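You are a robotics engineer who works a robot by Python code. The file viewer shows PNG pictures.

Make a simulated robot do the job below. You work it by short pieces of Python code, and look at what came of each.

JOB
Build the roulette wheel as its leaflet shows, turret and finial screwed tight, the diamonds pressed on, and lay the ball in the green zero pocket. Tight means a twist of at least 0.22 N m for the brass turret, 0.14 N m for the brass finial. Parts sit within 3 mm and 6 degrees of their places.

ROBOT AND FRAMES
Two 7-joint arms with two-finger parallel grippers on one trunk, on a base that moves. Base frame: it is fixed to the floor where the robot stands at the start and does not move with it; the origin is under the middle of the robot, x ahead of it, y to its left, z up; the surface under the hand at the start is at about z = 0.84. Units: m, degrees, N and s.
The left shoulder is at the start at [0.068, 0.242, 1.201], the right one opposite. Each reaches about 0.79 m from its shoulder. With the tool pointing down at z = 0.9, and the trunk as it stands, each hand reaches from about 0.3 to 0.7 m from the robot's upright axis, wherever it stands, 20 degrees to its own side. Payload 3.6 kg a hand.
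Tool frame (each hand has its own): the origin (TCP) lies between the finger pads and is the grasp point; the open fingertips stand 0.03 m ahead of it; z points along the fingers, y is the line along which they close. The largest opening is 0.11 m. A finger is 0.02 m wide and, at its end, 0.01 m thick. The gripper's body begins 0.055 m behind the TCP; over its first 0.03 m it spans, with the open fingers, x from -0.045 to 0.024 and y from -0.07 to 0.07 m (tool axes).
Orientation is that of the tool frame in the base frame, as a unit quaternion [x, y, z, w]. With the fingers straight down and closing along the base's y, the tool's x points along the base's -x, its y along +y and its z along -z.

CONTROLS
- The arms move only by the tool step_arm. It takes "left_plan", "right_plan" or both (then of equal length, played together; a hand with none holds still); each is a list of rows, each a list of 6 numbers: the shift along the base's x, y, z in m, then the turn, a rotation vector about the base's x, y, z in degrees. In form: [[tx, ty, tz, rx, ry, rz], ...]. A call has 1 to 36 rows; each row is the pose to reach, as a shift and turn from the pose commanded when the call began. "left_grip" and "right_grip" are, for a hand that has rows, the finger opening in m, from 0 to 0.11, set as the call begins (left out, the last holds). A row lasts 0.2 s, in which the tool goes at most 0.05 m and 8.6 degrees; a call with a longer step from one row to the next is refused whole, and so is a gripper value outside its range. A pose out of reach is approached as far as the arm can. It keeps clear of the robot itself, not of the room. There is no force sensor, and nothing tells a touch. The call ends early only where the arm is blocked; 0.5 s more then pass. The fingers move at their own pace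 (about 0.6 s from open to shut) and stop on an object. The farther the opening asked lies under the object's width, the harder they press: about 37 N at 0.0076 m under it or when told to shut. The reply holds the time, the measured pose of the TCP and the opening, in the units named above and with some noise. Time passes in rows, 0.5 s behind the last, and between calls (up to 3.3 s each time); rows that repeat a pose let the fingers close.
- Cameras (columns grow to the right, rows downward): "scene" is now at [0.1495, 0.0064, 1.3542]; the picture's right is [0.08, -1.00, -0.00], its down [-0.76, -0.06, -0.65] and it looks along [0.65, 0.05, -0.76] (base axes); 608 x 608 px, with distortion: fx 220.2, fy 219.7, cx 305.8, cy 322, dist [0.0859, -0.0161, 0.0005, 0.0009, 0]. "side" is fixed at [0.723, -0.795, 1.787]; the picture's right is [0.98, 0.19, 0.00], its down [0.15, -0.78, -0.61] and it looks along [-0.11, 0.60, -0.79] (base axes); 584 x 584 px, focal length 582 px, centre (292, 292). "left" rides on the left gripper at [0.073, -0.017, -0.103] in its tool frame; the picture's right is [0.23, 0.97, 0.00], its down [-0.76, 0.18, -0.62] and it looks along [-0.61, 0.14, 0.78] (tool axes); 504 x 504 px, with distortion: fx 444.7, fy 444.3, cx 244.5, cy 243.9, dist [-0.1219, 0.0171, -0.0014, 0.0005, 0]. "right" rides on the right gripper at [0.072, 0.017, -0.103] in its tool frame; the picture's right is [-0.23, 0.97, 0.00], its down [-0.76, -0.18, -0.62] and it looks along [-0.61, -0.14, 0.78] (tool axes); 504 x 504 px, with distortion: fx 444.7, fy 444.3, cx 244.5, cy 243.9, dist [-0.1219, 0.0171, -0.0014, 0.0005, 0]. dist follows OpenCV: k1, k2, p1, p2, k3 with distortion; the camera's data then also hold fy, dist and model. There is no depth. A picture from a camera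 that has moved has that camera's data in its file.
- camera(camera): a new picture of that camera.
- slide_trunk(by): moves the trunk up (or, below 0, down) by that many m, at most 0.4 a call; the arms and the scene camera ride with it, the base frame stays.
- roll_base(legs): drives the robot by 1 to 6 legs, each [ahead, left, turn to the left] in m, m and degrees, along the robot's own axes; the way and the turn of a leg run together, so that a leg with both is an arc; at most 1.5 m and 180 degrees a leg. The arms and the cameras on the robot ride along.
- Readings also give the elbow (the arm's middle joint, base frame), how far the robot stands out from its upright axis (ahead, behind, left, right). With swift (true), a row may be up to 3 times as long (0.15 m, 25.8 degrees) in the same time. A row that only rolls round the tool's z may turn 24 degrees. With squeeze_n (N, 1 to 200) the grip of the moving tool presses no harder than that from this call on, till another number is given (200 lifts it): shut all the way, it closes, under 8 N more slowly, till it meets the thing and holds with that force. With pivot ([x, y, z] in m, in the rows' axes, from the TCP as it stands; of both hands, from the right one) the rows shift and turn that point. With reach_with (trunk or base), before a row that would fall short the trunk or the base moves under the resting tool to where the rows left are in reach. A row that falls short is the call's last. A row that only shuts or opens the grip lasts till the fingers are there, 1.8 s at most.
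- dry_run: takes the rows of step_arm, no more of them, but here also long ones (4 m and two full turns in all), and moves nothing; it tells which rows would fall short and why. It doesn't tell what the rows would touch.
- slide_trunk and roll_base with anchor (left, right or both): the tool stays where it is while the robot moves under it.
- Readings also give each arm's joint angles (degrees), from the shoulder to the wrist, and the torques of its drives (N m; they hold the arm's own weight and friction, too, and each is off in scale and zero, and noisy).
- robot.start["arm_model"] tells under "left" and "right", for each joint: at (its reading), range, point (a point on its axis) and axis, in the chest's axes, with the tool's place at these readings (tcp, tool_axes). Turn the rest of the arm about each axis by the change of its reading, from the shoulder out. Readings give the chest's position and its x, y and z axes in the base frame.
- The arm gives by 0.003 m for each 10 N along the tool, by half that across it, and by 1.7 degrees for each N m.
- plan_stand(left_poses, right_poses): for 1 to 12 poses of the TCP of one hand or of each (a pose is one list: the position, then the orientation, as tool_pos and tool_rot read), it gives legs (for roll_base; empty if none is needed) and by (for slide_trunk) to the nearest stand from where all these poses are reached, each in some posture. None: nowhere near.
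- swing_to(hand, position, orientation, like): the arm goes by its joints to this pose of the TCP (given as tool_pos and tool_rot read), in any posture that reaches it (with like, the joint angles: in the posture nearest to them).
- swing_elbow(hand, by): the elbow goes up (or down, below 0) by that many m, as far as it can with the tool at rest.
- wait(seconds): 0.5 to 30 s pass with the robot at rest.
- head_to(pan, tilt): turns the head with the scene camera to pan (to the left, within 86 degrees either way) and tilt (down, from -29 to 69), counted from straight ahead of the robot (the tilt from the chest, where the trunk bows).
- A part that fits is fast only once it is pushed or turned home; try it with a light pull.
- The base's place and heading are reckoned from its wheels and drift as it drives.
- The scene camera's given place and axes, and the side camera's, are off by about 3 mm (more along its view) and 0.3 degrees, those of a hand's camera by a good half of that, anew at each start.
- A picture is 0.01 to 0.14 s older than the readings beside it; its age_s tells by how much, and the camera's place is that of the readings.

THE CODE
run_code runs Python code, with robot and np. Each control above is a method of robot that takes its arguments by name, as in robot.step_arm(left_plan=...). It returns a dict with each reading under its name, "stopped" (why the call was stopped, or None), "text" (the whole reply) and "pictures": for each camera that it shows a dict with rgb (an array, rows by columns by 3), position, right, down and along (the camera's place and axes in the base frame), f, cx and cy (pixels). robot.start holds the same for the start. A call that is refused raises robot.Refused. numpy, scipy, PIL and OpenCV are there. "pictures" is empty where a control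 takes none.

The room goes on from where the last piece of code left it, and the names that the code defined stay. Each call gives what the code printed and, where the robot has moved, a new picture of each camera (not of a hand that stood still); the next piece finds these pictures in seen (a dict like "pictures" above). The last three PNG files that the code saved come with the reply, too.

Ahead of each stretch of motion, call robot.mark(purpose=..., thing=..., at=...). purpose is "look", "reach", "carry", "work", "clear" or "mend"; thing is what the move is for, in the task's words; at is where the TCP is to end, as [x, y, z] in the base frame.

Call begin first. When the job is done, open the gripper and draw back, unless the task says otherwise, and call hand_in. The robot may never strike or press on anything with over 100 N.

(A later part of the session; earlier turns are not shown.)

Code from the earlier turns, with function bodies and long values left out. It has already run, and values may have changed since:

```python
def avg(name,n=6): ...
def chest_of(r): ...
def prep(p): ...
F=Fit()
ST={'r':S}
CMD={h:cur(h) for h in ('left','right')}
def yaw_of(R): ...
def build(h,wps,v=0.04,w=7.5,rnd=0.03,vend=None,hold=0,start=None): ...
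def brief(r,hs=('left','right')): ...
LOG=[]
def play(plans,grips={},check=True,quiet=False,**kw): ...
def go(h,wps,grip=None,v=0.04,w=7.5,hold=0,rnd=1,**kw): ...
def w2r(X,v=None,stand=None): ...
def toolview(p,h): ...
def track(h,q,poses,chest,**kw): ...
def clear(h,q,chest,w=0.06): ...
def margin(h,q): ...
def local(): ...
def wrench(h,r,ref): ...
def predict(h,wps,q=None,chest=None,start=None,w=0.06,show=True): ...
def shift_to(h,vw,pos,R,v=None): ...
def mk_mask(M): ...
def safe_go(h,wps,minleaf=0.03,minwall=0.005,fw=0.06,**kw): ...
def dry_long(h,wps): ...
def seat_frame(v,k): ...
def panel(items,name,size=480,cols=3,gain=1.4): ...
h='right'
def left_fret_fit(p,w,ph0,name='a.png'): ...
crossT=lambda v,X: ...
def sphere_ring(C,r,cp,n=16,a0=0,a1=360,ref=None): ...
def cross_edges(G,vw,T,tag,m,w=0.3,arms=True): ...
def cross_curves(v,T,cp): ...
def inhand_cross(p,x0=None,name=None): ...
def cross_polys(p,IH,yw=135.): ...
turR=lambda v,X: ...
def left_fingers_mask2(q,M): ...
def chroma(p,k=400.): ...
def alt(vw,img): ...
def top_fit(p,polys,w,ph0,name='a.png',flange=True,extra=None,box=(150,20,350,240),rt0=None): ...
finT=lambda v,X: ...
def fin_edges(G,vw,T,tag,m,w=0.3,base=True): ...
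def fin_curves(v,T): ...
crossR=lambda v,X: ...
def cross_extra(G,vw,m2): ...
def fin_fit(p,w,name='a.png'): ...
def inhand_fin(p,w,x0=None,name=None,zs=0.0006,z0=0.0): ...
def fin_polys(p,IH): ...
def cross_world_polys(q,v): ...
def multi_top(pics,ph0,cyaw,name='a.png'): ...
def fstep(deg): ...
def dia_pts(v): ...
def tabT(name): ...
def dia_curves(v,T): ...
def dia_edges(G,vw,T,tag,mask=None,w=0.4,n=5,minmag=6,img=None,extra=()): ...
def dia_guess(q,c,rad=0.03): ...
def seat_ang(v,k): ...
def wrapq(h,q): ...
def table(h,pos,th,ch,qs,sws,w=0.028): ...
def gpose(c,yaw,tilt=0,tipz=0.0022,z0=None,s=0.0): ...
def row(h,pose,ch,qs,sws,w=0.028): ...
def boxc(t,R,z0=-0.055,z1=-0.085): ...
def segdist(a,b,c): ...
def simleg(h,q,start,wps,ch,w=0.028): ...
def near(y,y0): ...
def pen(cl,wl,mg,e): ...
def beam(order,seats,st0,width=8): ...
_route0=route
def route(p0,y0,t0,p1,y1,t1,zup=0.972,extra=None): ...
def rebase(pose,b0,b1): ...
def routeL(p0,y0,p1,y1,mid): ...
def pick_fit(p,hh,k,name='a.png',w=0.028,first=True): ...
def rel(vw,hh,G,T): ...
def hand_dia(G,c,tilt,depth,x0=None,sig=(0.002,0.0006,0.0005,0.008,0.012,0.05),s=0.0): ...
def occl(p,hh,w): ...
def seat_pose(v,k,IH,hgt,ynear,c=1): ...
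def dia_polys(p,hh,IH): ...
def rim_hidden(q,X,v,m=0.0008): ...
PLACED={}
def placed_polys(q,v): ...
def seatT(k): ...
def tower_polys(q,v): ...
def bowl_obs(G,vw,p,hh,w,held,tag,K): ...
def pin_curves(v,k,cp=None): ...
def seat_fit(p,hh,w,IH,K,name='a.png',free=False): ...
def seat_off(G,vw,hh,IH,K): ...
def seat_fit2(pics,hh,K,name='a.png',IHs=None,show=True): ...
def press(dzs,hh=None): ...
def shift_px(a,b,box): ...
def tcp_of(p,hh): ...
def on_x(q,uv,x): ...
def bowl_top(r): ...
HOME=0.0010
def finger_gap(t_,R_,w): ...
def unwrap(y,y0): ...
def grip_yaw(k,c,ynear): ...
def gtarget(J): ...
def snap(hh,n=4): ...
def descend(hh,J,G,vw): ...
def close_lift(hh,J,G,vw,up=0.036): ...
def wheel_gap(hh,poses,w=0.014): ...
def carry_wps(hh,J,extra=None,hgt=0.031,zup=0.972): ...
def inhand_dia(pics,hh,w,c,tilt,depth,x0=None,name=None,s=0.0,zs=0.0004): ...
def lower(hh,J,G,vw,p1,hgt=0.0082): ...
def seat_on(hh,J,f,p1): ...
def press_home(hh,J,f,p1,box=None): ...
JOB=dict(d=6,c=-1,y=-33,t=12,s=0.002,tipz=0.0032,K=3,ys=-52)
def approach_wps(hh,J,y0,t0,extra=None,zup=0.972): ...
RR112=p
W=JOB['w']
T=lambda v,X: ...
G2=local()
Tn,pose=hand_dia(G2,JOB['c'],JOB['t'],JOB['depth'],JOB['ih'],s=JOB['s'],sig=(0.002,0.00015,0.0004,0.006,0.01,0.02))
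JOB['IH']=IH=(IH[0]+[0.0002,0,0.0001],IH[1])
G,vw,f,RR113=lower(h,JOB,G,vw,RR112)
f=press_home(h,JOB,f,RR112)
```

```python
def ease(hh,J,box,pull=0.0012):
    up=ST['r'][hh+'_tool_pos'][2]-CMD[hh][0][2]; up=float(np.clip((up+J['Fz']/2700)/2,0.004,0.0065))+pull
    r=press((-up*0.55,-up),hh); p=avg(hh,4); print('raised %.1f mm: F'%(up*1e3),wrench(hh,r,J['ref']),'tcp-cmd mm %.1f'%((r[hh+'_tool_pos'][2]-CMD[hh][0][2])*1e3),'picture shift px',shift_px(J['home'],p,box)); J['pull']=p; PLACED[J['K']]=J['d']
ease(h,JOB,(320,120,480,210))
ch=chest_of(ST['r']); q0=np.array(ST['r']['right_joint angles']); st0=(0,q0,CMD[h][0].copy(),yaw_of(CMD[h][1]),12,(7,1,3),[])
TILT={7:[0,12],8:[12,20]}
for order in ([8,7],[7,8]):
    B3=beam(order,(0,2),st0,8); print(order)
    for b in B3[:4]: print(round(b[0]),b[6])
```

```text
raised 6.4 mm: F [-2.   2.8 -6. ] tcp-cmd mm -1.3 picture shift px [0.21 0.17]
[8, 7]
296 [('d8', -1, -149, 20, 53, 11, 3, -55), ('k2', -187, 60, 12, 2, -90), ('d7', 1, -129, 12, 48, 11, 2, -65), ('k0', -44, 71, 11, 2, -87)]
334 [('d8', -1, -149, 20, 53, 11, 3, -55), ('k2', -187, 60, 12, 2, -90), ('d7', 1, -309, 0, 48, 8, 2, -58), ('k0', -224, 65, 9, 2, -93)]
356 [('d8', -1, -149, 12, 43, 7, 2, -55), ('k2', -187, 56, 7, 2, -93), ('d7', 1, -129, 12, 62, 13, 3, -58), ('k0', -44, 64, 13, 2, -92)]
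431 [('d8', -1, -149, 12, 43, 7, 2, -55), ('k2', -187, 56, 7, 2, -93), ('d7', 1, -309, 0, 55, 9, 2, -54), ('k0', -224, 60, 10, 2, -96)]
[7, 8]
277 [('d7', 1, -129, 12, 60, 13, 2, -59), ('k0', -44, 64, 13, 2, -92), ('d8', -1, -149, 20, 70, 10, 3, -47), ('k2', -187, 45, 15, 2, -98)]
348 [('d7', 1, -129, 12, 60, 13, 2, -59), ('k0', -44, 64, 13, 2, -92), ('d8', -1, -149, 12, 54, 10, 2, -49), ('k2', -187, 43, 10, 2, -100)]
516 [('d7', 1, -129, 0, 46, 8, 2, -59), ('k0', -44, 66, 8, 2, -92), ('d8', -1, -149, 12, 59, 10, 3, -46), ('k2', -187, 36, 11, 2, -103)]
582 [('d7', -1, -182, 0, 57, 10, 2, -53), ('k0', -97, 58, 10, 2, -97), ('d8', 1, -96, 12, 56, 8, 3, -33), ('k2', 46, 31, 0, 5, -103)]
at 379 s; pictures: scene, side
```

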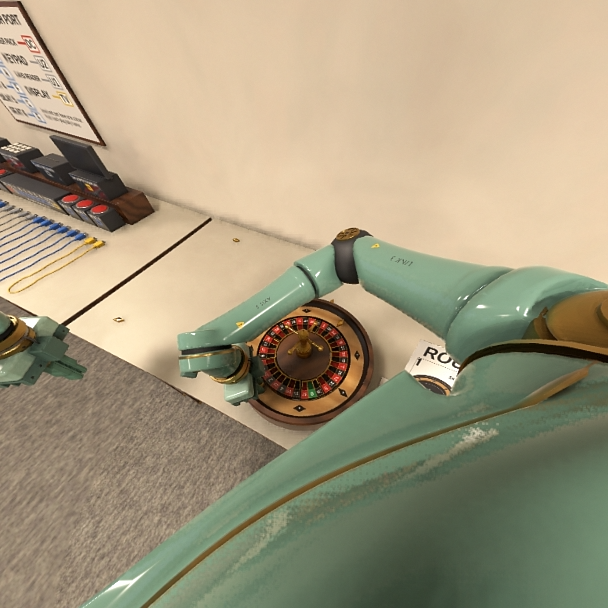

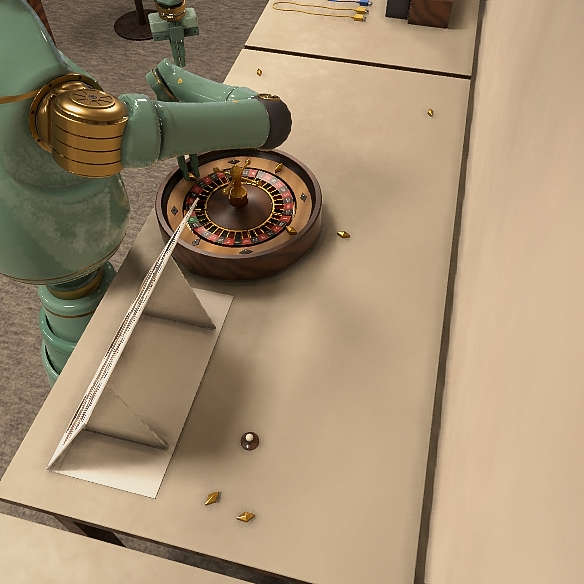

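```python
Jp=JOB; JOB=dict(d=7,c=1,y=-129,t=12,s=0.001,tipz=0.0032,K=0,ys=-44)
def release_and_go(hh,wps,gp,fw=0.018,thing='diamond'):
    p0_,R0_=CMD[hh]; robot.mark(purpose='clear',thing='diamond',at=[float(x) for x in p0_+[0,0,0.032]])
    ps=[CMD[hh]]*2+build(hh,wps,v=0.04,hold=1); q=np.array(ST['r'][hh+'_joint angles']); ch=chest_of(ST['r']); o=track(hh,q,ps,ch); cl=[clear(hh,x[0],ch,fw) for x in o]
    print('model leaf %.3f wall %.3f margin %.0f j%d'%(min(c[0] for c in cl),min(c[2] for c in cl),*min(margin(hh,x[0]) for x in o)),o[-1][0].round(0),len(ps),'rows'); assert min(c[0] for c in cl)>0.028 and min(c[2] for c in cl)>0.005
    n=max(6,len(ps)-36); r=play({hh:ps[:n]},{hh:0.0175},quiet=True); pa=avg(hh,4)
    robot.mark(purpose='reach',thing=thing,at=[float(x) for x in gp]); r=play({hh:ps[n:]},{hh:0.026}); print('leaf now %.3f %s'%clear(hh,np.array(r[hh+'_joint angles']),chest_of(r),0.026)[:2]); return r,pa
wps,gp=approach_wps(h,JOB,-52,12); print([w_[0].round(3) for w_ in wps]); print(wheel_gap(h,build(h,wps,v=0.01)[6:],0.026)); print(dry_long(h,wps)); predict(h,wps,w=0.026)
print([x[0].round(3) for x in build(h,wps,v=0.04)[:8]])
```

```text
[array([0.308, 0.154, 0.937]), array([0.308, 0.154, 0.957]), array([0.313, 0.157, 0.972]), array([0.395, 0.208, 0.975]), array([0.49 , 0.204, 0.975]), array([0.573, 0.127, 0.975]), array([ 0.645, -0.09 ,  0.985]), array([ 0.64 , -0.36 ,  0.985]), array([ 0.614, -0.52 ,  0.935]), array([ 0.611, -0.534,  0.896])]
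gap to turret 0.032, to rim 0.027
10 rows: every row is in reach
   [0.308 0.154 0.937] q [  77.   13.  -99.  108. -144.  115.  -13.] err 0.000 marg 20 j5 sw -93 leaf 0.063 upper wall 0.313 low 0.15
   [0.308 0.154 0.957] q [  79.   13.  -98.  110. -143.  117.  -13.] err 0.000 marg 21 j5 sw -92 leaf 0.069 upper wall 0.310 low 0.17
   [0.313 0.157 0.972] q [  81.   14.  -97.  110. -141.  118.  -14.] err 0.000 marg 23 j5 sw -92 leaf 0.073 upper wall 0.306 low 0.18
   [0.395 0.208 0.975] q [  83.   18.  -95.   96. -137.  115.  -24.] err 0.000 marg 24 j5 sw -90 leaf 0.074 upper wall 0.285 low 0.18
   [0.49  0.204 0.975] q [  84.   28.  -95.   90. -135.  113.  -31.] err 0.000 marg 27 j5 sw -88 leaf 0.078 upper wall 0.251 low 0.19
   [0.573 0.127 0.975] q [  83.   46.  -94.   97. -135.  111.  -32.] err 0.000 marg 29 j5 sw -87 leaf 0.082 upper wall 0.208 low 0.19
   [ 0.645 -0.09   0.985] q [  79.   86.  -93.  116. -132.  104.  -32.] err 0.000 marg 28 j4 sw -83 leaf 0.090 upper wall 0.177 low 0.19
   [ 0.64  -0.36   0.985] q [  77.  126. -103.  114. -121.   85.  -46.] err 0.000 marg 21 j2 sw -69 leaf 0.104 upper wall 0.143 low 0.20
   [ 0.614 -0.52   0.935] q [  85.  134. -120.   91. -112.   74.  -60.] err 0.000 marg 13 j2 sw -62 leaf 0.096 fore wall 0.137 low 0.15
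   [ 0.611 -0.534  0.896] q [  92.  132. -128.   84. -112.   69.  -61.] err 0.000 marg 14 j2 sw -61 leaf 0.073 fore wall 0.138 low 0.11
[array([0.308, 0.154, 0.928]), array([0.308, 0.154, 0.936]), array([0.31 , 0.155, 0.954]), array([0.329, 0.167, 0.97 ]), array([0.361, 0.187, 0.974]), array([0.396, 0.203, 0.975]), array([0.434, 0.206, 0.975]), array([0.473, 0.203, 0.975])]
at 379 s; pictures: scene, side
```

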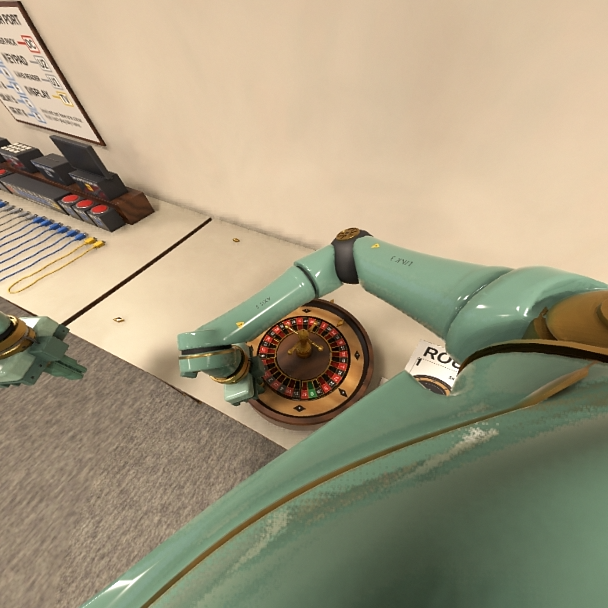

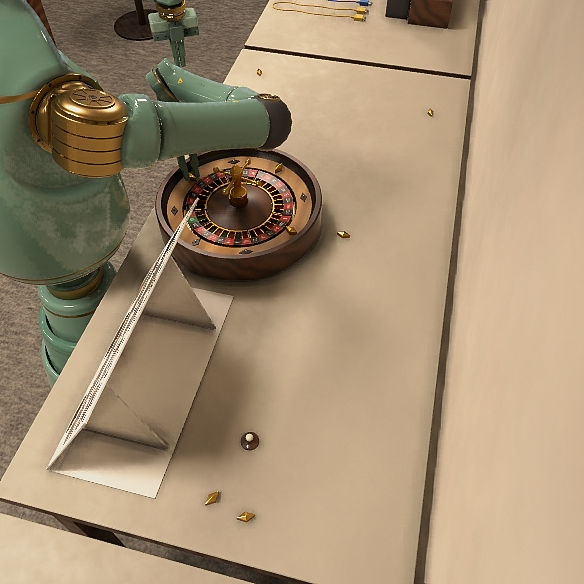

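```python
def release(hh,J,name='b.png'):
    p0_,R0_=CMD[hh]; robot.mark(purpose='clear',thing='diamond',at=[float(x) for x in p0_+[0,0,0.036]])
    r=play({hh:[CMD[hh]]*2+[(p0_+[0,0,dz],R0_) for dz in (0.004,0.013,0.026,0.036)]},{hh:0.0175},quiet=True); p=avg(hh,6); J['after']=p; K=J['K']
    G,vw=seat_fit2([(p,0.0175,None)],hh,K,name=None,show=False); v=G.v; q=vw(v); T=lambda v,X:seatT(K)(v,X+[0,0,HOME])
    panel([(q,dia_curves(v,T),seat_frame(v,K)[0]+[0,0,0.004],0.022),(q,[],seat_frame(v,K)[0]+[0,0,0.004],0.022)],name,size=500,gain=1.6)
def approach_wps(hh,J,y0,t0,extra=None,zup=0.972):
    g=gtarget(J); gp=w2r(g[0]); p0_,R0_=CMD[hh]; hov=gp+[0,0,0.024]-0.005*np.r_[g[1].apply([0,0,1])[:2],0]/0.2*(J['t']>0)
    wps=(route if hh=='right' else _route0)(p0_,unwrap(yaw_of(R0_),y0),t0,hov,grip_yaw(J['d'],J['c'],J['y']),J['t'],zup=zup,extra=extra); wps[-1]=(hov,g[1],0.022)
    d=(wps[1][0]-wps[0][0])[:2]; wps[0]=(wps[0][0]+np.r_[d/np.linalg.norm(d)*0.012,0],wps[0][1]); return wps,gp
def approach(hh,J,wps,gp,thing='diamond'):
    robot.mark(purpose='reach',thing=thing,at=[float(x) for x in gp]); r=safe_go(hh,wps,fw=0.026,v=0.042,hold=1,grip=0.026)
    print('leaf now %.3f %s'%clear(hh,np.array(r[hh+'_joint angles']),chest_of(r),0.026)[:2]); p=snap(hh); J['hov']=p; G,vw=pick_fit(p,hh,J['d'],w=0.026); rel(vw,hh,G,tabT('p')); print(p['zs']); return G,vw
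release(h,Jp)
wps,gp=approach_wps(h,JOB,-52,12); print(wheel_gap(h,build(h,wps,v=0.01),0.026))
G,vw=approach(h,JOB,wps,gp)
```

```text
gap to turret 0.032, to rim 0.017
model: leaf 0.072 wall 0.138 low 0.108 margin 13 j2 [  92.  132. -128.   84. -112.   69.  -61.]
right pos [ 0.613  -0.5315  0.8957] yaw -128.9 z-axis [-0.134 -0.167 -0.977] w 0.0255 err mm [ 1.5  2.3 -0.2] 
   q [90.1, 131.4, -127.8, 84.8, -110.9, 68.3, -59.6] tau [-7.26, 2.02, 5.8, -0.88, -0.28, -0.1, 0.03] elbow [0.4134, -0.4869, 1.2688]
t 387.0 base [0.0958, -0.0886, 54.5] chest [0.1124, -0.063, 1.2704] stopped: None
leaf now 0.078 fore
 d n44 0.19/-0.09;
diamond 7 [ 0.5991 -0.5439 20.3047] +- [0.0002 0.0001 0.9326] moved [-2.3 -1.2 -4.3]
diamond foot in tool mm [-1.86  0.12 58.61] tip corners over table [25.49 29.63] yaw -128.9
(np.float64(0.8971), 0.8957, np.float64(0.8959))
at 387 s; pictures: scene, right, side, b.png, a.png
```

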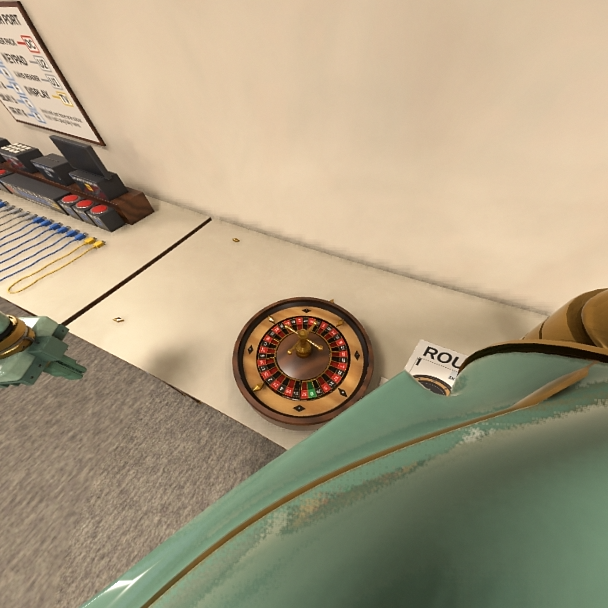

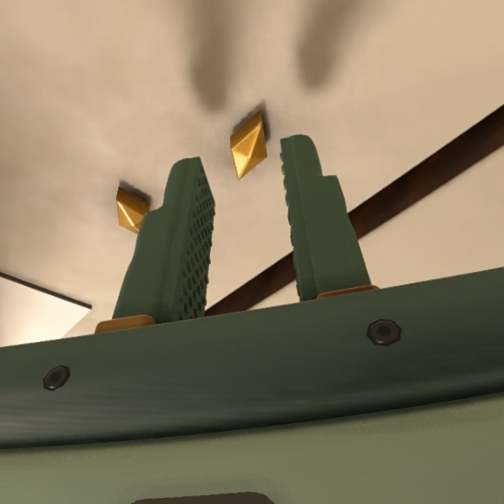

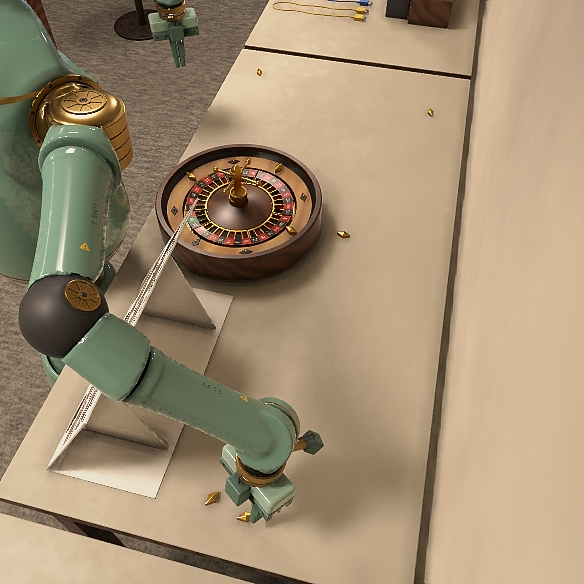

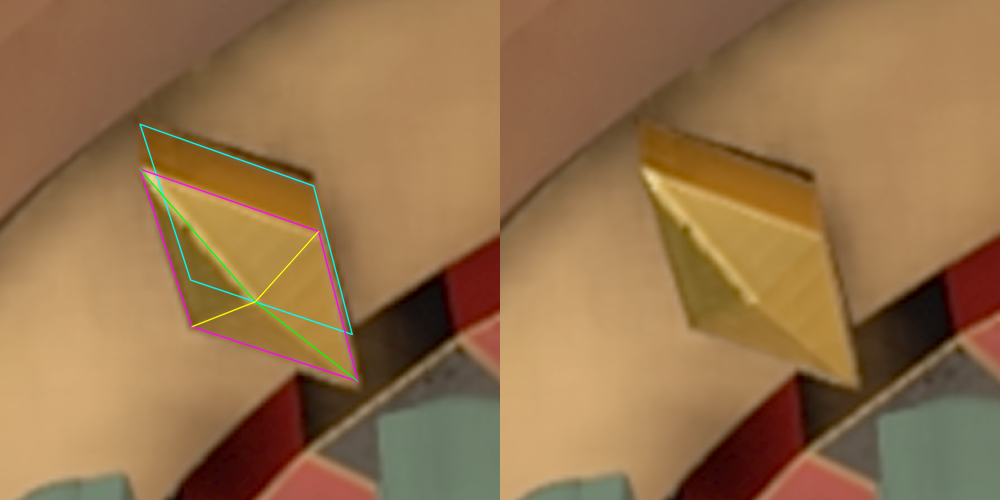

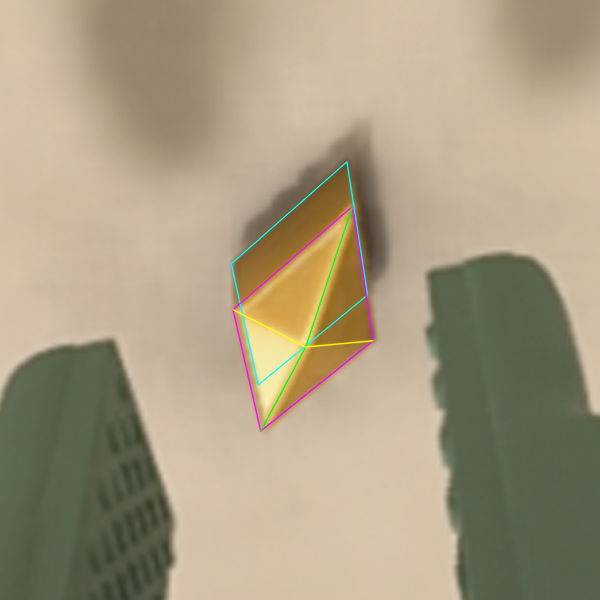

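```python
_=pick_fit(JOB['hov'],h,8,name=None,w=0.026,first=False)
G,vw,_p=descend(h,JOB,G,vw); print('leaf now %.3f %s'%clear(h,np.array(ST['r']['right_joint angles']),chest_of(ST['r']),0.026)[:2])
r=close_lift(h,JOB,G,vw); brief(r,[h])
wps=carry_wps(h,JOB); print([w_[0].round(3) for w_ in wps]); print(wheel_gap(h,build(h,wps,v=0.01))); print(dry_long(h,wps)); predict(h,wps,w=0.014)
```

```text
d n18 0.06/+0.00;
diamond 8 [ 0.5395 -0.5259 56.5045] +- [0.0003 0.0003 2.01  ] moved [-0.  -1.2 -0.8]
 d n45 0.11/+0.07;
diamond 7 [ 0.6005 -0.5432 20.7635] +- [0.0001 0.0001 0.7028] moved [1.5 0.7 0.5]
diamond foot in tool mm [ 2.98  0.47 32.39] tip corners over table [0.96 4.94] yaw -132.9
z (np.float64(0.8715), 0.8716, np.float64(0.8719))
leaf now 0.058 fore
fix mm [1.3 0.9 0.1]
width 0.0129 z (np.float64(0.872), 0.8726, np.float64(0.872)) depth 3.53
width 0.0129
in hand mm [ 0.59 -0.08 -0.08] deg [ 0.01 -0.02 -0.11] sd [0.23 0.12 0.38] [0.34 0.57 0.71]
 ih0 n27 0.10/-0.07; ih1 n33 0.08/-0.05;
right pos [ 0.6072 -0.5403  0.9096] yaw -133.0 z-axis [-0.14  -0.156 -0.978] w 0.0129 err mm [-0.2  0.   1.6] 
   q [89.7, 133.4, -125.5, 84.6, -111.0, 70.9, -59.3] tau [-6.63, 1.78, 5.89, -1.29, -0.13, 0.01, -0.03] elbow [0.4049, -0.4893, 1.2715]
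t 390.4 base [0.0958, -0.0886, 54.6] chest [0.111, -0.064, 1.2721] stopped: None
[array([ 0.609, -0.529,  0.935]), array([ 0.64 , -0.36 ,  0.985]), array([ 0.645, -0.09 ,  0.985]), array([0.577, 0.118, 0.972]), array([0.569, 0.141, 0.954])]
gap to turret 0.031, to rim 0.011
5 rows: every row is in reach
   [ 0.609 -0.529  0.935] q [  85.  134. -120.   89. -111.   74.  -58.] err 0.000 marg 13 j2 sw -62 leaf 0.086 fore wall 0.135 low 0.13
   [ 0.64  -0.36   0.985] q [  75.  126. -103.  115. -121.   83.  -49.] err 0.000 marg 13 j2 sw -68 leaf 0.101 fore wall 0.137 low 0.15
   [ 0.645 -0.09   0.985] q [  74.   86.  -88.  118. -136.  104.  -48.] err 0.000 marg 21 j4 sw -83 leaf 0.102 upper wall 0.161 low 0.20
   [0.577 0.118 0.972] q [  80.   48.  -92.  103. -143.  111.  -61.] err 0.000 marg 21 j5 sw -89 leaf 0.085 upper wall 0.192 low 0.18
   [0.569 0.141 0.954] q [  79.   43.  -92.   98. -144.  110.  -60.] err 0.000 marg 20 j5 sw -90 leaf 0.078 upper wall 0.210 low 0.17
at 390 s; pictures: scene, right, side, a.png
```

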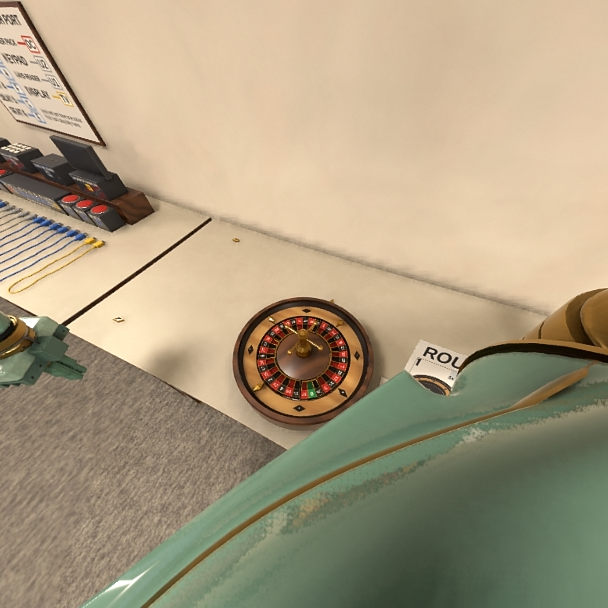

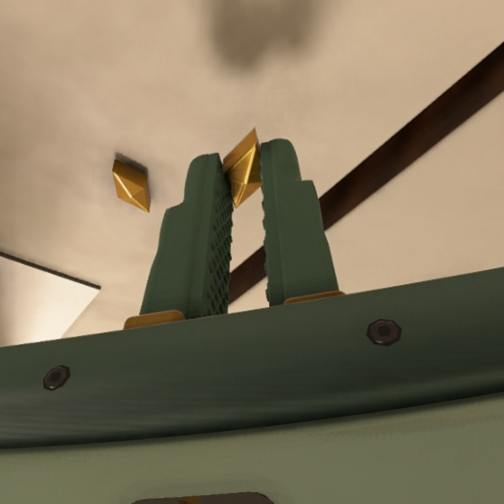

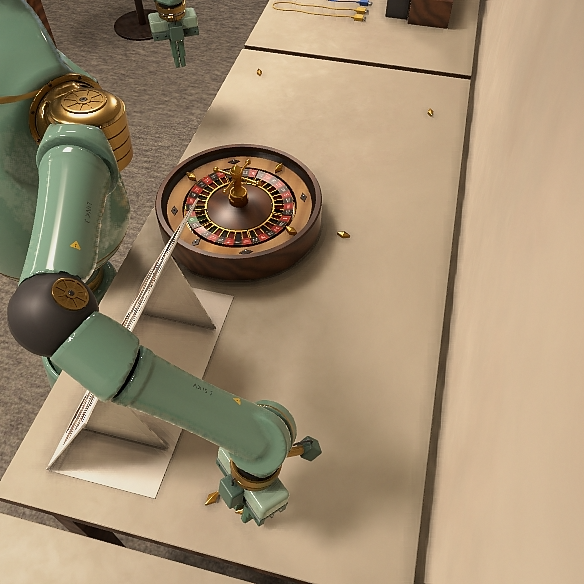

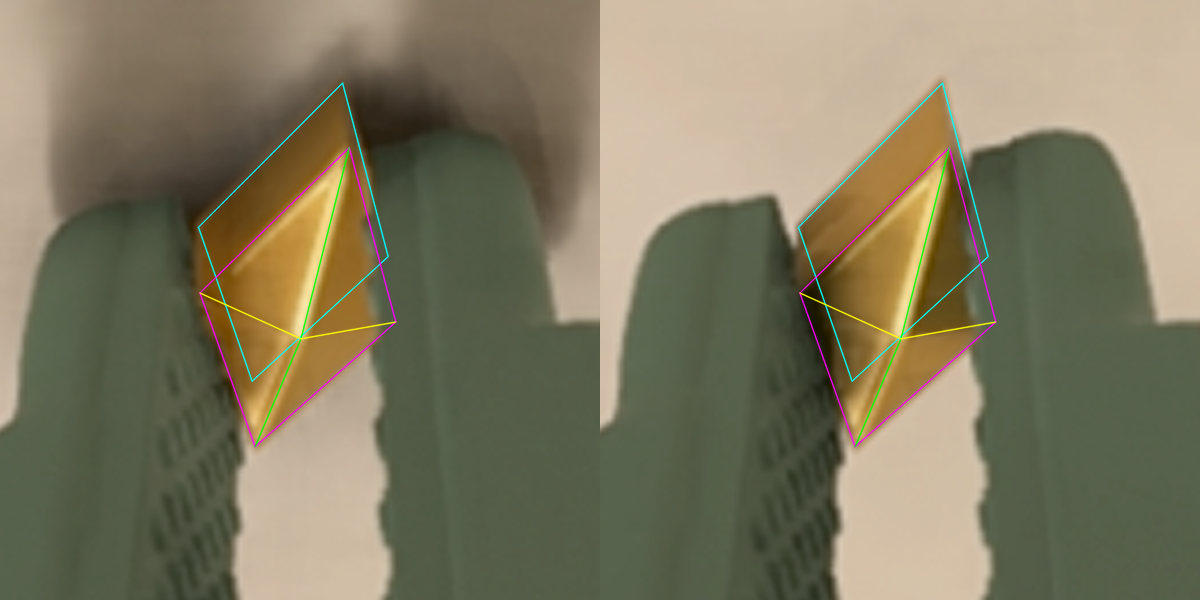

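```python
_=pick_fit(JOB['pics'][1],h,8,name=None,w=0.013,first=False)
sp_=seat_pose(F.v,JOB['K'],JOB['IH'],HOME,JOB['ys']); print(wheel_gap(h,[(w2r(sp_[0]),sp_[1])]),finger_gap(*sp_,0.0175))
r=safe_go(h,wps,fw=0.014,v=0.04,hold=1)
p=snap(h,6); JOB['p1']=p; print(r['right_gripper_width']); K=JOB['K']; IH=JOB['IH']; W=JOB['w']
G,vw=seat_fit2([(p,W,IH)],h,K); f=seat_off(G,vw,h,IH,K)
def show_held(hh,J,p,name='b.png'):
    T=lambda v,X:J['IH'][0]+J['IH'][1].apply(X); panel([(toolview(pp,hh)(F.v),dia_curves(F.v,T)[:2],np.array([0,0,0.028]),0.02) for pp in (J['pics'][1],p)],name,size=600)
show_held(h,JOB,p)
```

```text
d n37 0.17/+0.12;
diamond 8 [ 0.5408 -0.524  56.6014] +- [0.0002 0.0002 0.9819] moved [1.2 1.9 0.1]
gap to turret 0.014, to rim 0.003 (2.4, 2.5)
model: leaf 0.078 wall 0.136 low 0.129 margin 13 j2 [  78.   43.  -91.   98. -144.  110.  -60.]
right pos [0.5723 0.1455 0.9538] yaw -44.3 z-axis [ 0.144 -0.147 -0.979] w 0.0129 err mm [ 2.8  4.5 -0.5] 
   q [80.1, 43.0, -93.1, 97.1, -142.3, 108.6, -59.6] tau [13.67, 2.4, 7.38, 1.32, -0.16, -0.08, 0.02] elbow [0.6139, -0.0995, 1.2055]
t 395.2 base [0.0958, -0.0886, 54.6] chest [0.1105, -0.0635, 1.2701] stopped: None
0.0129
 0in n38 0.44/+0.44; 0out n21 0.51/-0.51; 0rim n8 0.21/+0.21; 0K n32 0.27/+0.27; w0_6 n31 0.08/-0.02; w0_9 n36 0.08/-0.02;
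n [-0.21 -0.24 -0.23 -0.02  0.08 -0.18] sd [1.42 1.42 1.29 0.27 0.35 0.59] rimi [0.1655] phx [-131.6299] rt [-0.0008  0.0001  0.0003  0.0042  0.002 ]
foot from seat mm [ 2.47  3.24 30.55] (toward camera 0.49, across 4.05) yaw 0.04 lean [0.21 0.06]
at 395 s; pictures: scene, right, side, a.png, b.png
```

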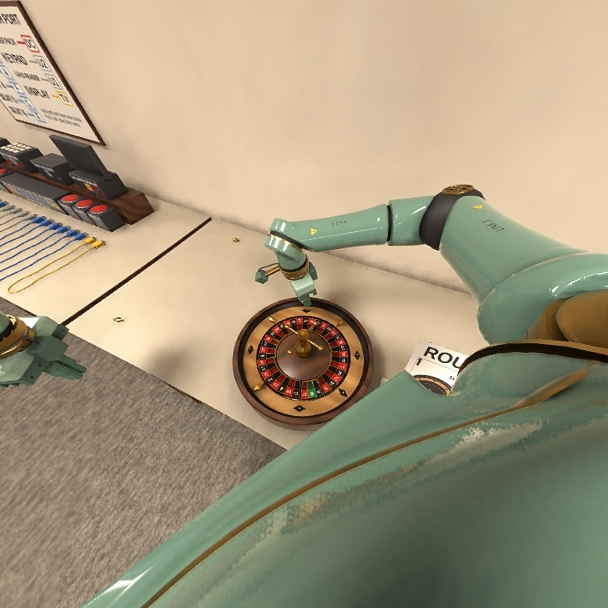

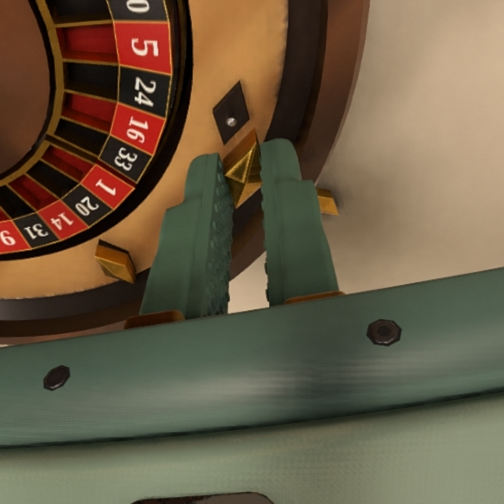

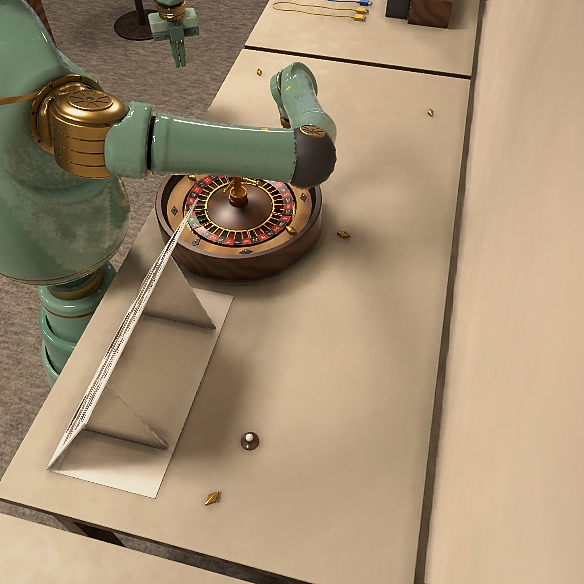

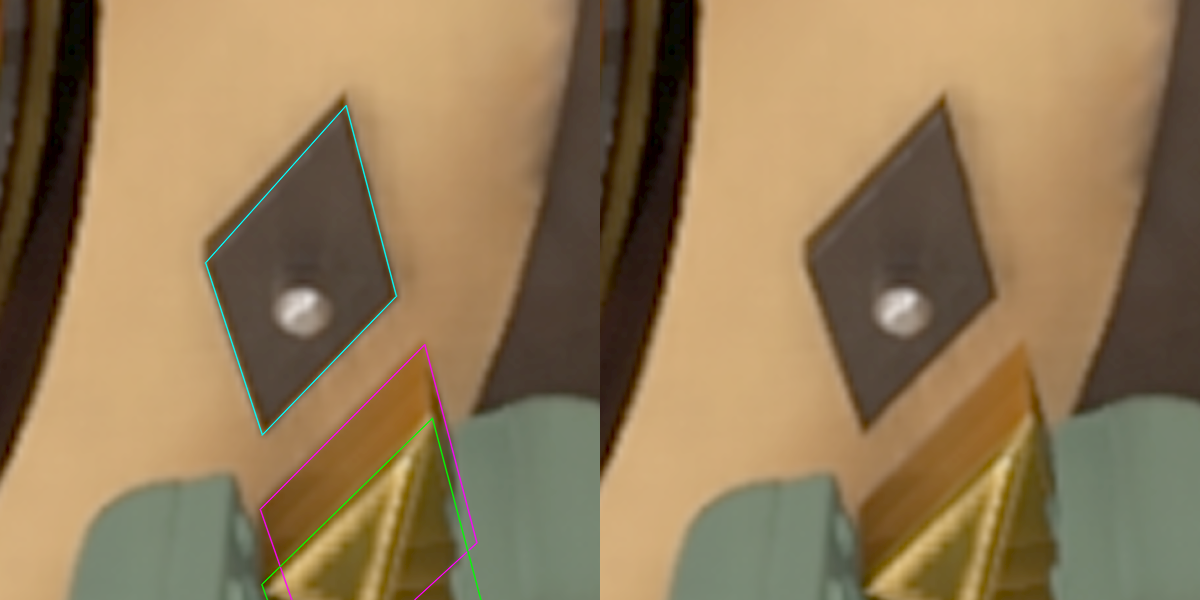

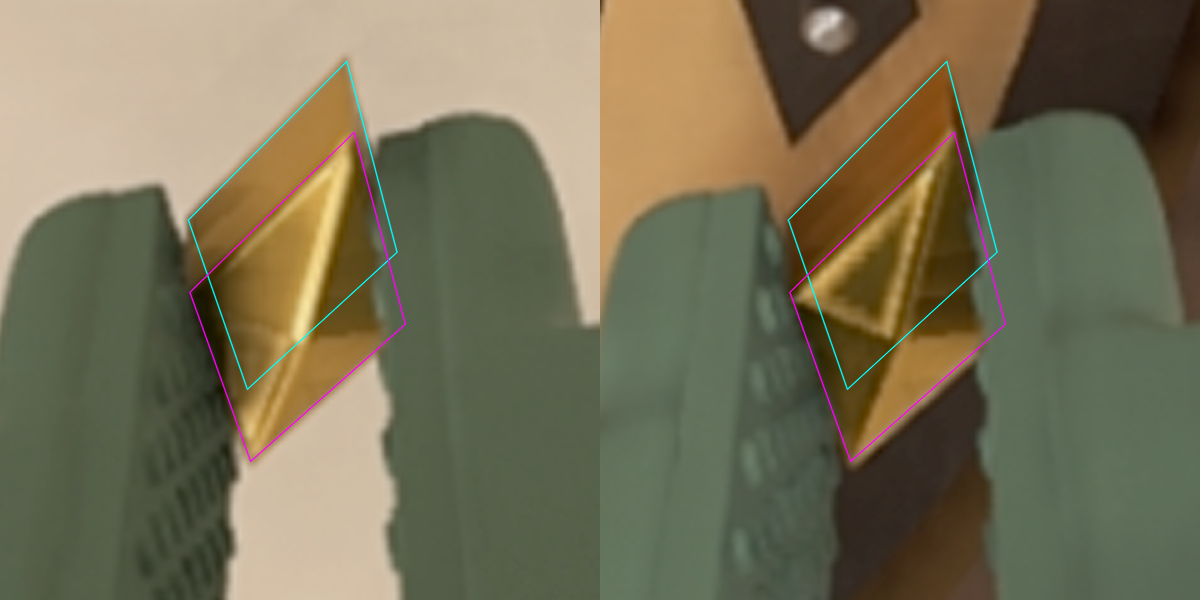

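```python
def lower(hh,J,G,vw,p1,hgt=0.0085):
    tg=shift_to(hh,vw,*seat_pose(G.v,J['K'],J['IH'],hgt,J['ys']),G.v); print('move mm',((tg[0]-CMD[hh][0])*1e3).round(1),'gap',finger_gap(*seat_pose(G.v,J['K'],J['IH'],HOME,J['ys']),0.0175))
    r=go(hh,[(tg[0]+[0,0,0.017],tg[1],0.008),(tg[0]+[0,0,0.006],tg[1],0.011),(tg[0],tg[1],0.005)],hold=1,quiet=True); J['ref']=r
    p=snap(hh,6); J['p2']=p; G,vw=seat_fit2([(p1,J['w'],J['IH']),(p,J['w'],J['IH'])],hh,J['K']); f=seat_off(G,vw,hh,J['IH'],J['K']); print('z',p['zs'],'width',r[hh+'_gripper_width']); return G,vw,f,p
G,vw,f,_p=lower(h,JOB,G,vw,JOB['p1'])
```

```text
move mm [ -2.6  -3.3 -22.1] gap (2.4, 2.5)
 0in n38 0.43/+0.43; 0out n21 0.42/-0.42; 0rim n8 0.28/+0.28; 0K n32 0.29/+0.29; w0_6 n31 0.10/-0.06; w0_9 n36 0.08/-0.04; 1in n24 0.42/+0.42; 1out n21 0.31/-0.18; 1rim n6 0.61/+0.54; 1K n15 0.11/+0.06; w1_6 n31 0.09/+0.07; w1_9 n36 0.05/+0.00;
n [ 0.12 -0.02  0.11 -0.04 -0.78  0.07] sd [1.41 1.42 1.31 0.25 0.3  0.49] rimi [0.1655] phx [-131.6445] rt [-0.0008  0.0001  0.0004  0.0041  0.0017]
foot from seat mm [-1.48 -1.6   8.35] (toward camera -0.07, across -2.18) yaw -0.06 lean [-0.35 -0.05]
z (np.float64(0.9326), 0.9321, np.float64(0.9323)) width 0.0129
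at 396 s; pictures: scene, right, side, a.png
```

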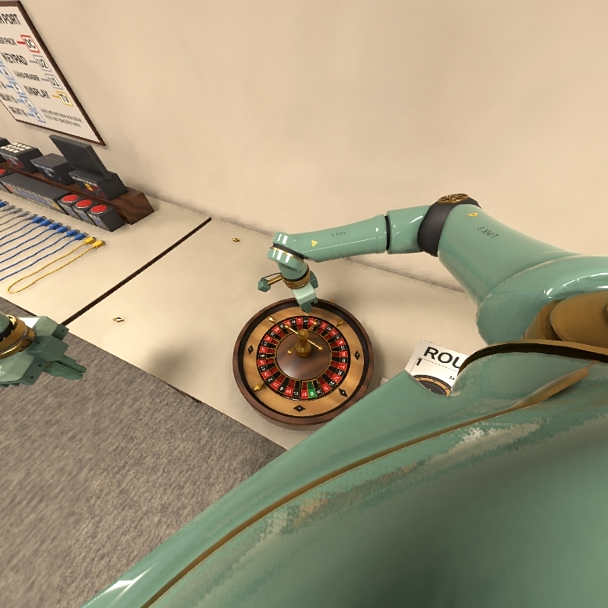

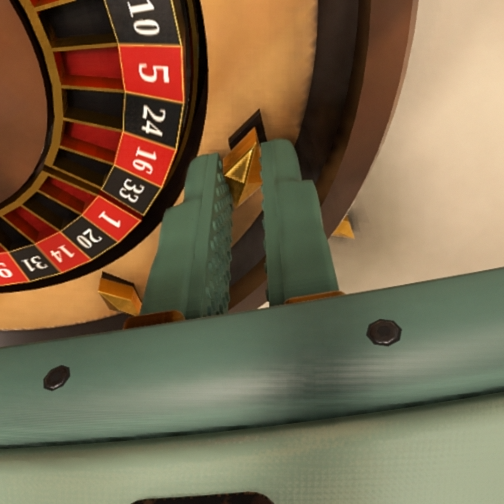

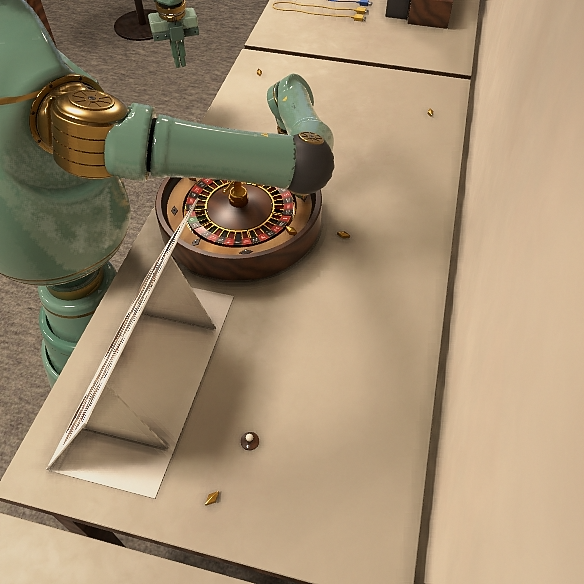

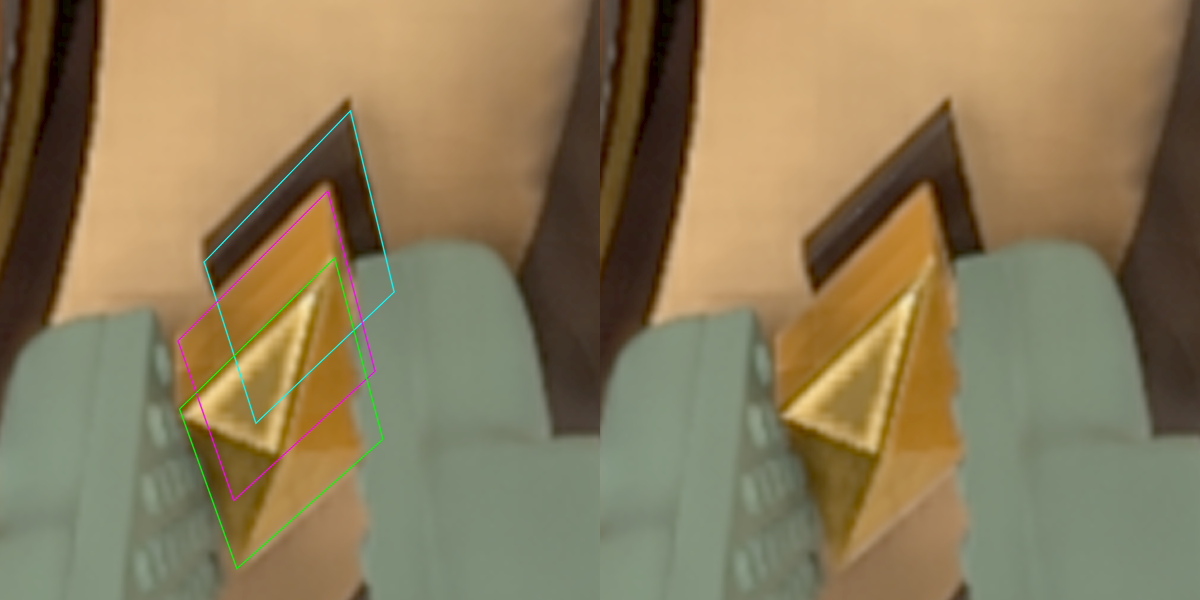

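```python
def centre(hh,J,f,p1,hgt=0.0073):
    p0_,R0_=CMD[hh]; d=np.r_[-f[:2],min(0,hgt-f[2])]
    r=play({hh:[(p0_+d*0.7,R0_),(p0_+d,R0_)]},quiet=True); J['ref']=r
    p=snap(hh,6); G,vw=seat_fit2([(p1,J['w'],J['IH']),(p,J['w'],J['IH'])],hh,J['K'],show=False); return seat_off(G,vw,hh,J['IH'],J['K'])
f=centre(h,JOB,f,JOB['p1'])
assert np.hypot(*f[:2])<0.0009
f=seat_on(h,JOB,f,JOB['p1'])
assert f[2]<0.0032
f=press_home(h,JOB,f,JOB['p1'])
```

```text
foot from seat mm [-0.7   0.3   7.95] (toward camera 0.71, across -0.28) yaw -0.04 lean [-0.26 -0.05]
F [-0.2 -0.7  3.9]
foot from seat mm [-0.18 -0.22  0.95] (toward camera -0.02, across -0.29) yaw -0.16 lean [-0.46 -0.14]
F [ 0.1 -2.4 16.7] [0.5692, 0.1412, 0.9251] [0.5691 0.1391 0.9187]
foot from seat mm [ 0.06 -0.18  0.46] (toward camera -0.17, across -0.09) yaw -0.12 lean [-0.79 -0.3 ]
at 399 s; pictures: scene, right, side, a.png
```

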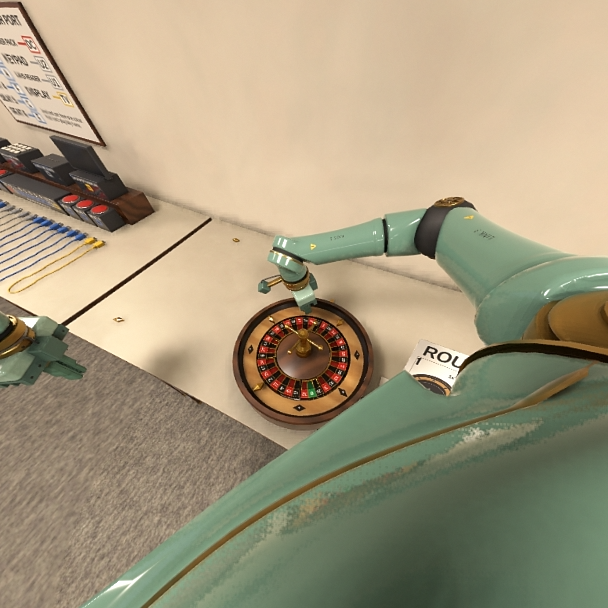

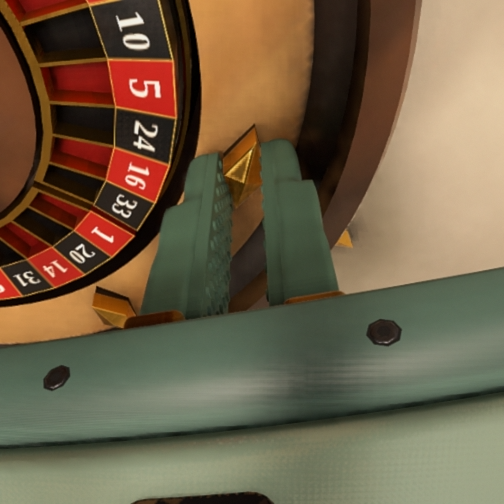

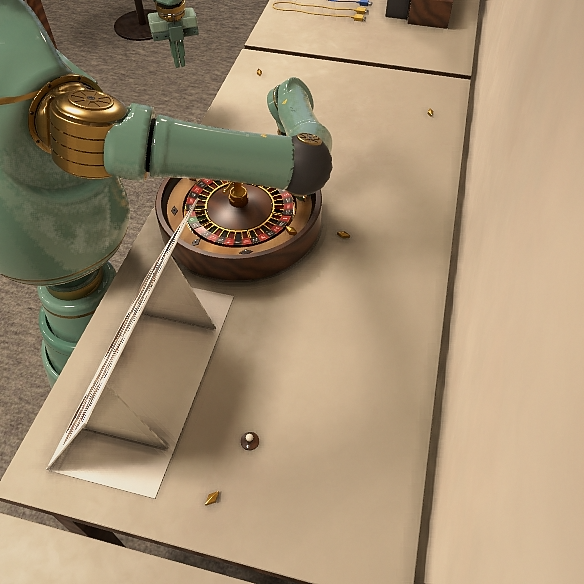

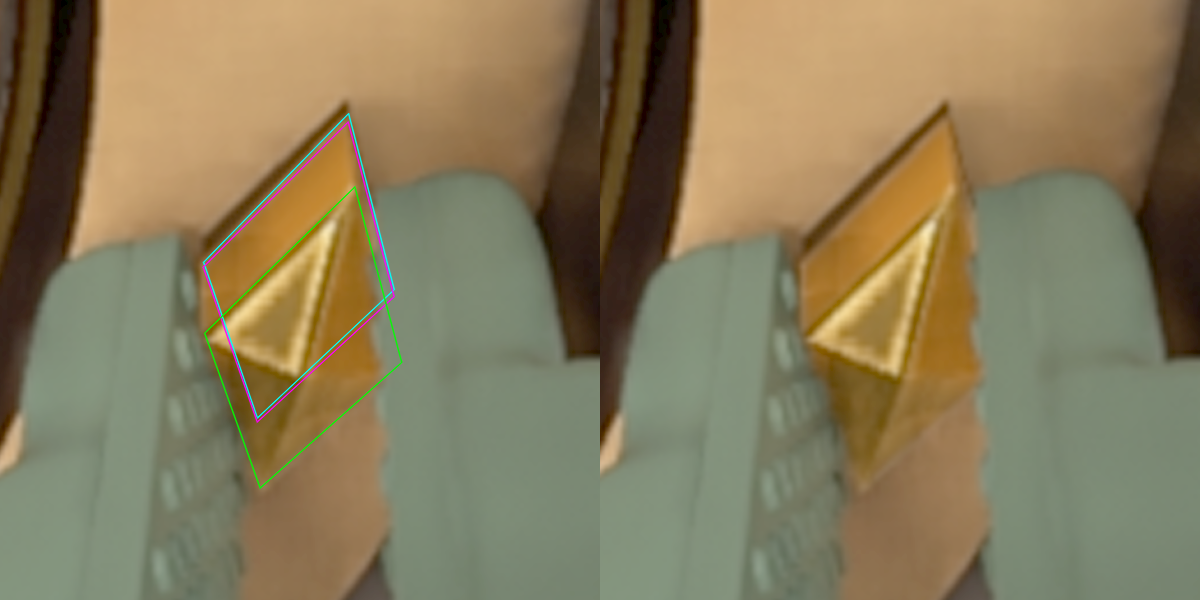

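```python
ease(h,JOB,(60,60,170,240),pull=0.001); release(h,JOB)
ch=chest_of(ST['r']); q0=np.array(ST['r']['right_joint angles']); st0=(0,q0,CMD[h][0].copy(),yaw_of(CMD[h][1]),12,(7,1,3,0),[])
TILT={8:[12,16,20]}
B3=beam([8],(2,),st0,10)
for b in B3[:6]: print(round(b[0]),b[6])
```

```text
raised 7.3 mm: F [-0.3  1.   0.5] tcp-cmd mm 0.4 picture shift px [ 0.   -4.76]
132 [('d8', -1, -150, 20, 53, 12, 3, -56), ('k2', -187, 60, 12, 2, -89)]
231 [('d8', -1, -150, 16, 45, 9, 2, -57), ('k2', -187, 60, 9, 2, -90)]
329 [('d8', -1, -150, 12, 39, 6, 2, -58), ('k2', -187, 59, 6, 2, -90)]
1639 [('d8', 1, -97, 20, 22, 5, 2, -57), ('k2', 46, 52, 0, 5, -90)]
1679 [('d8', 1, -97, 12, 20, 2, 2, -58), ('k2', 46, 50, 2, 2, -95)]
1686 [('d8', 1, -97, 16, 21, 3, 2, -57), ('k2', 46, 48, 2, 5, -95)]
at 402 s; pictures: scene, right, side, b.png
```

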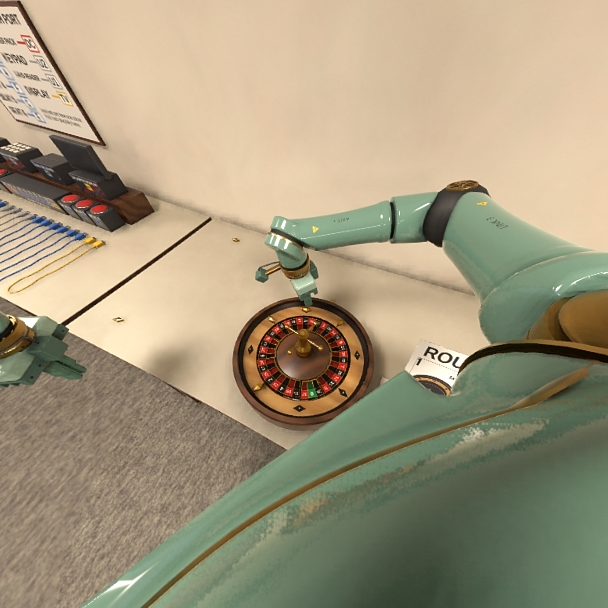

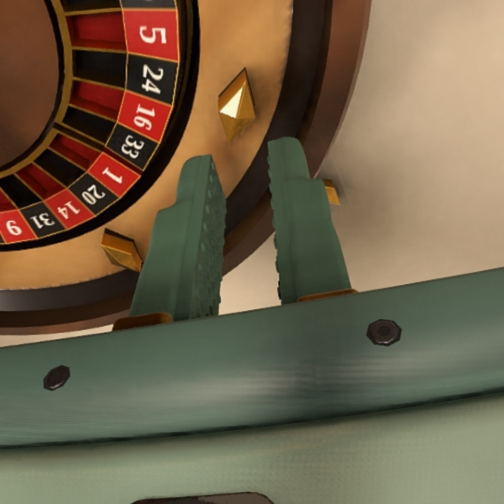

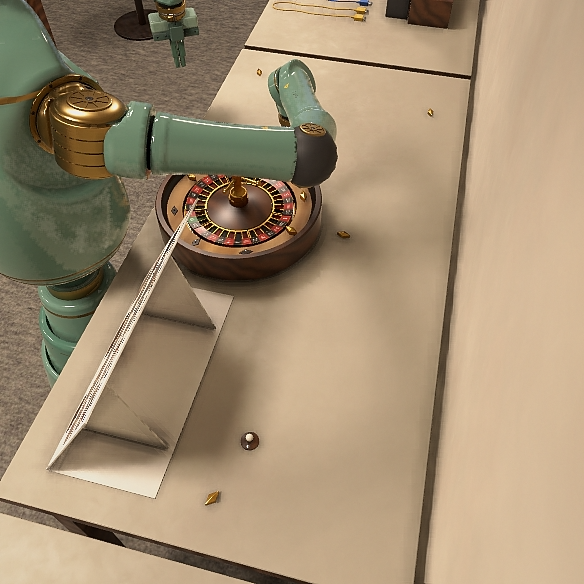

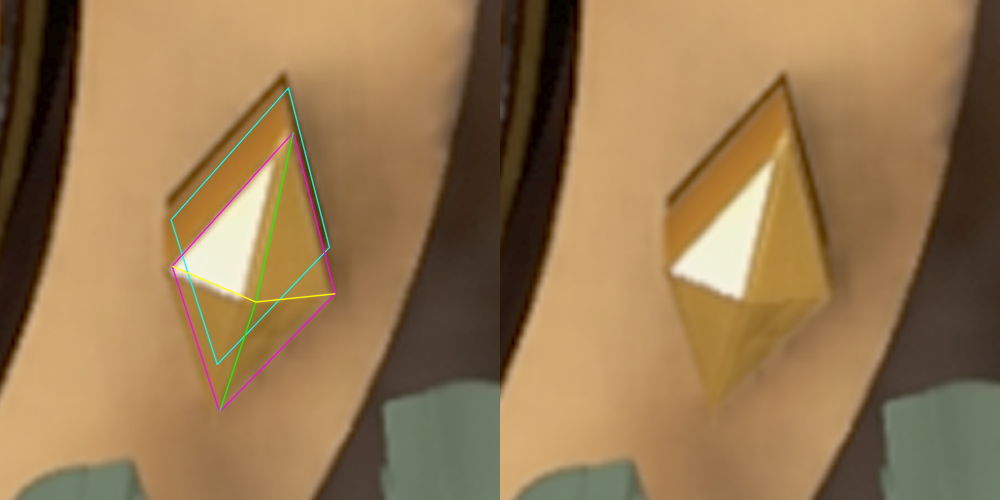

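```python
panel([(toolview(x,h)(F.v),[],np.array([0,0,0.030]),0.019) for x in (JOB['p2'],JOB['on'],JOB['home'],JOB['pull'])],'a.png',size=600,cols=2,gain=1.5)
for nm in ('on','home','pull'):
    G,vw=seat_fit2([(JOB['p1'],W,IH),(JOB[nm],W,IH)],h,K,show=False,name=None); print(nm,end=' '); seat_off(G,vw,h,IH,K)
print([ (l['right_joint torques'],l['right_tool_pos']) for l in LOG[-6:]])
```

```text
on foot from seat mm [-0.52 -0.03  1.28] (toward camera 0.35, across -0.39) yaw -0.16 lean [-0.46 -0.13]
home foot from seat mm [-0.35  0.04  0.83] (toward camera 0.28, across -0.22) yaw -0.12 lean [-0.79 -0.29]
pull foot from seat mm [ 0.13 -0.4   2.35] (toward camera -0.37, across -0.19) yaw -0.07 lean [-0.25 -0.06]
[([13.21, 2.27, 7.19, 1.4, -0.13, -0.09, 0.0], [0.568, 0.1382, 0.9321]), ([14.15, 2.06, 7.15, 1.13, -0.24, -0.01, 0.0], [0.5681, 0.1405, 0.9327]), ([12.47, 2.87, 6.68, 1.09, -0.16, -0.32, -0.07], [0.5693, 0.1412, 0.9254]), ([7.89, 1.35, 3.47, -0.05, 0.0, -0.7, -0.07], [0.5692, 0.1412, 0.9251]), ([13.75, 2.41, 6.8, 0.83, -0.2, 0.14, -0.06], [0.5692, 0.1407, 0.9264]), ([13.76, 1.96, 7.19, 0.77, -0.1, -0.01, -0.06], [0.5702, 0.1417, 0.9618])]
at 402 s; pictures: a.png
```

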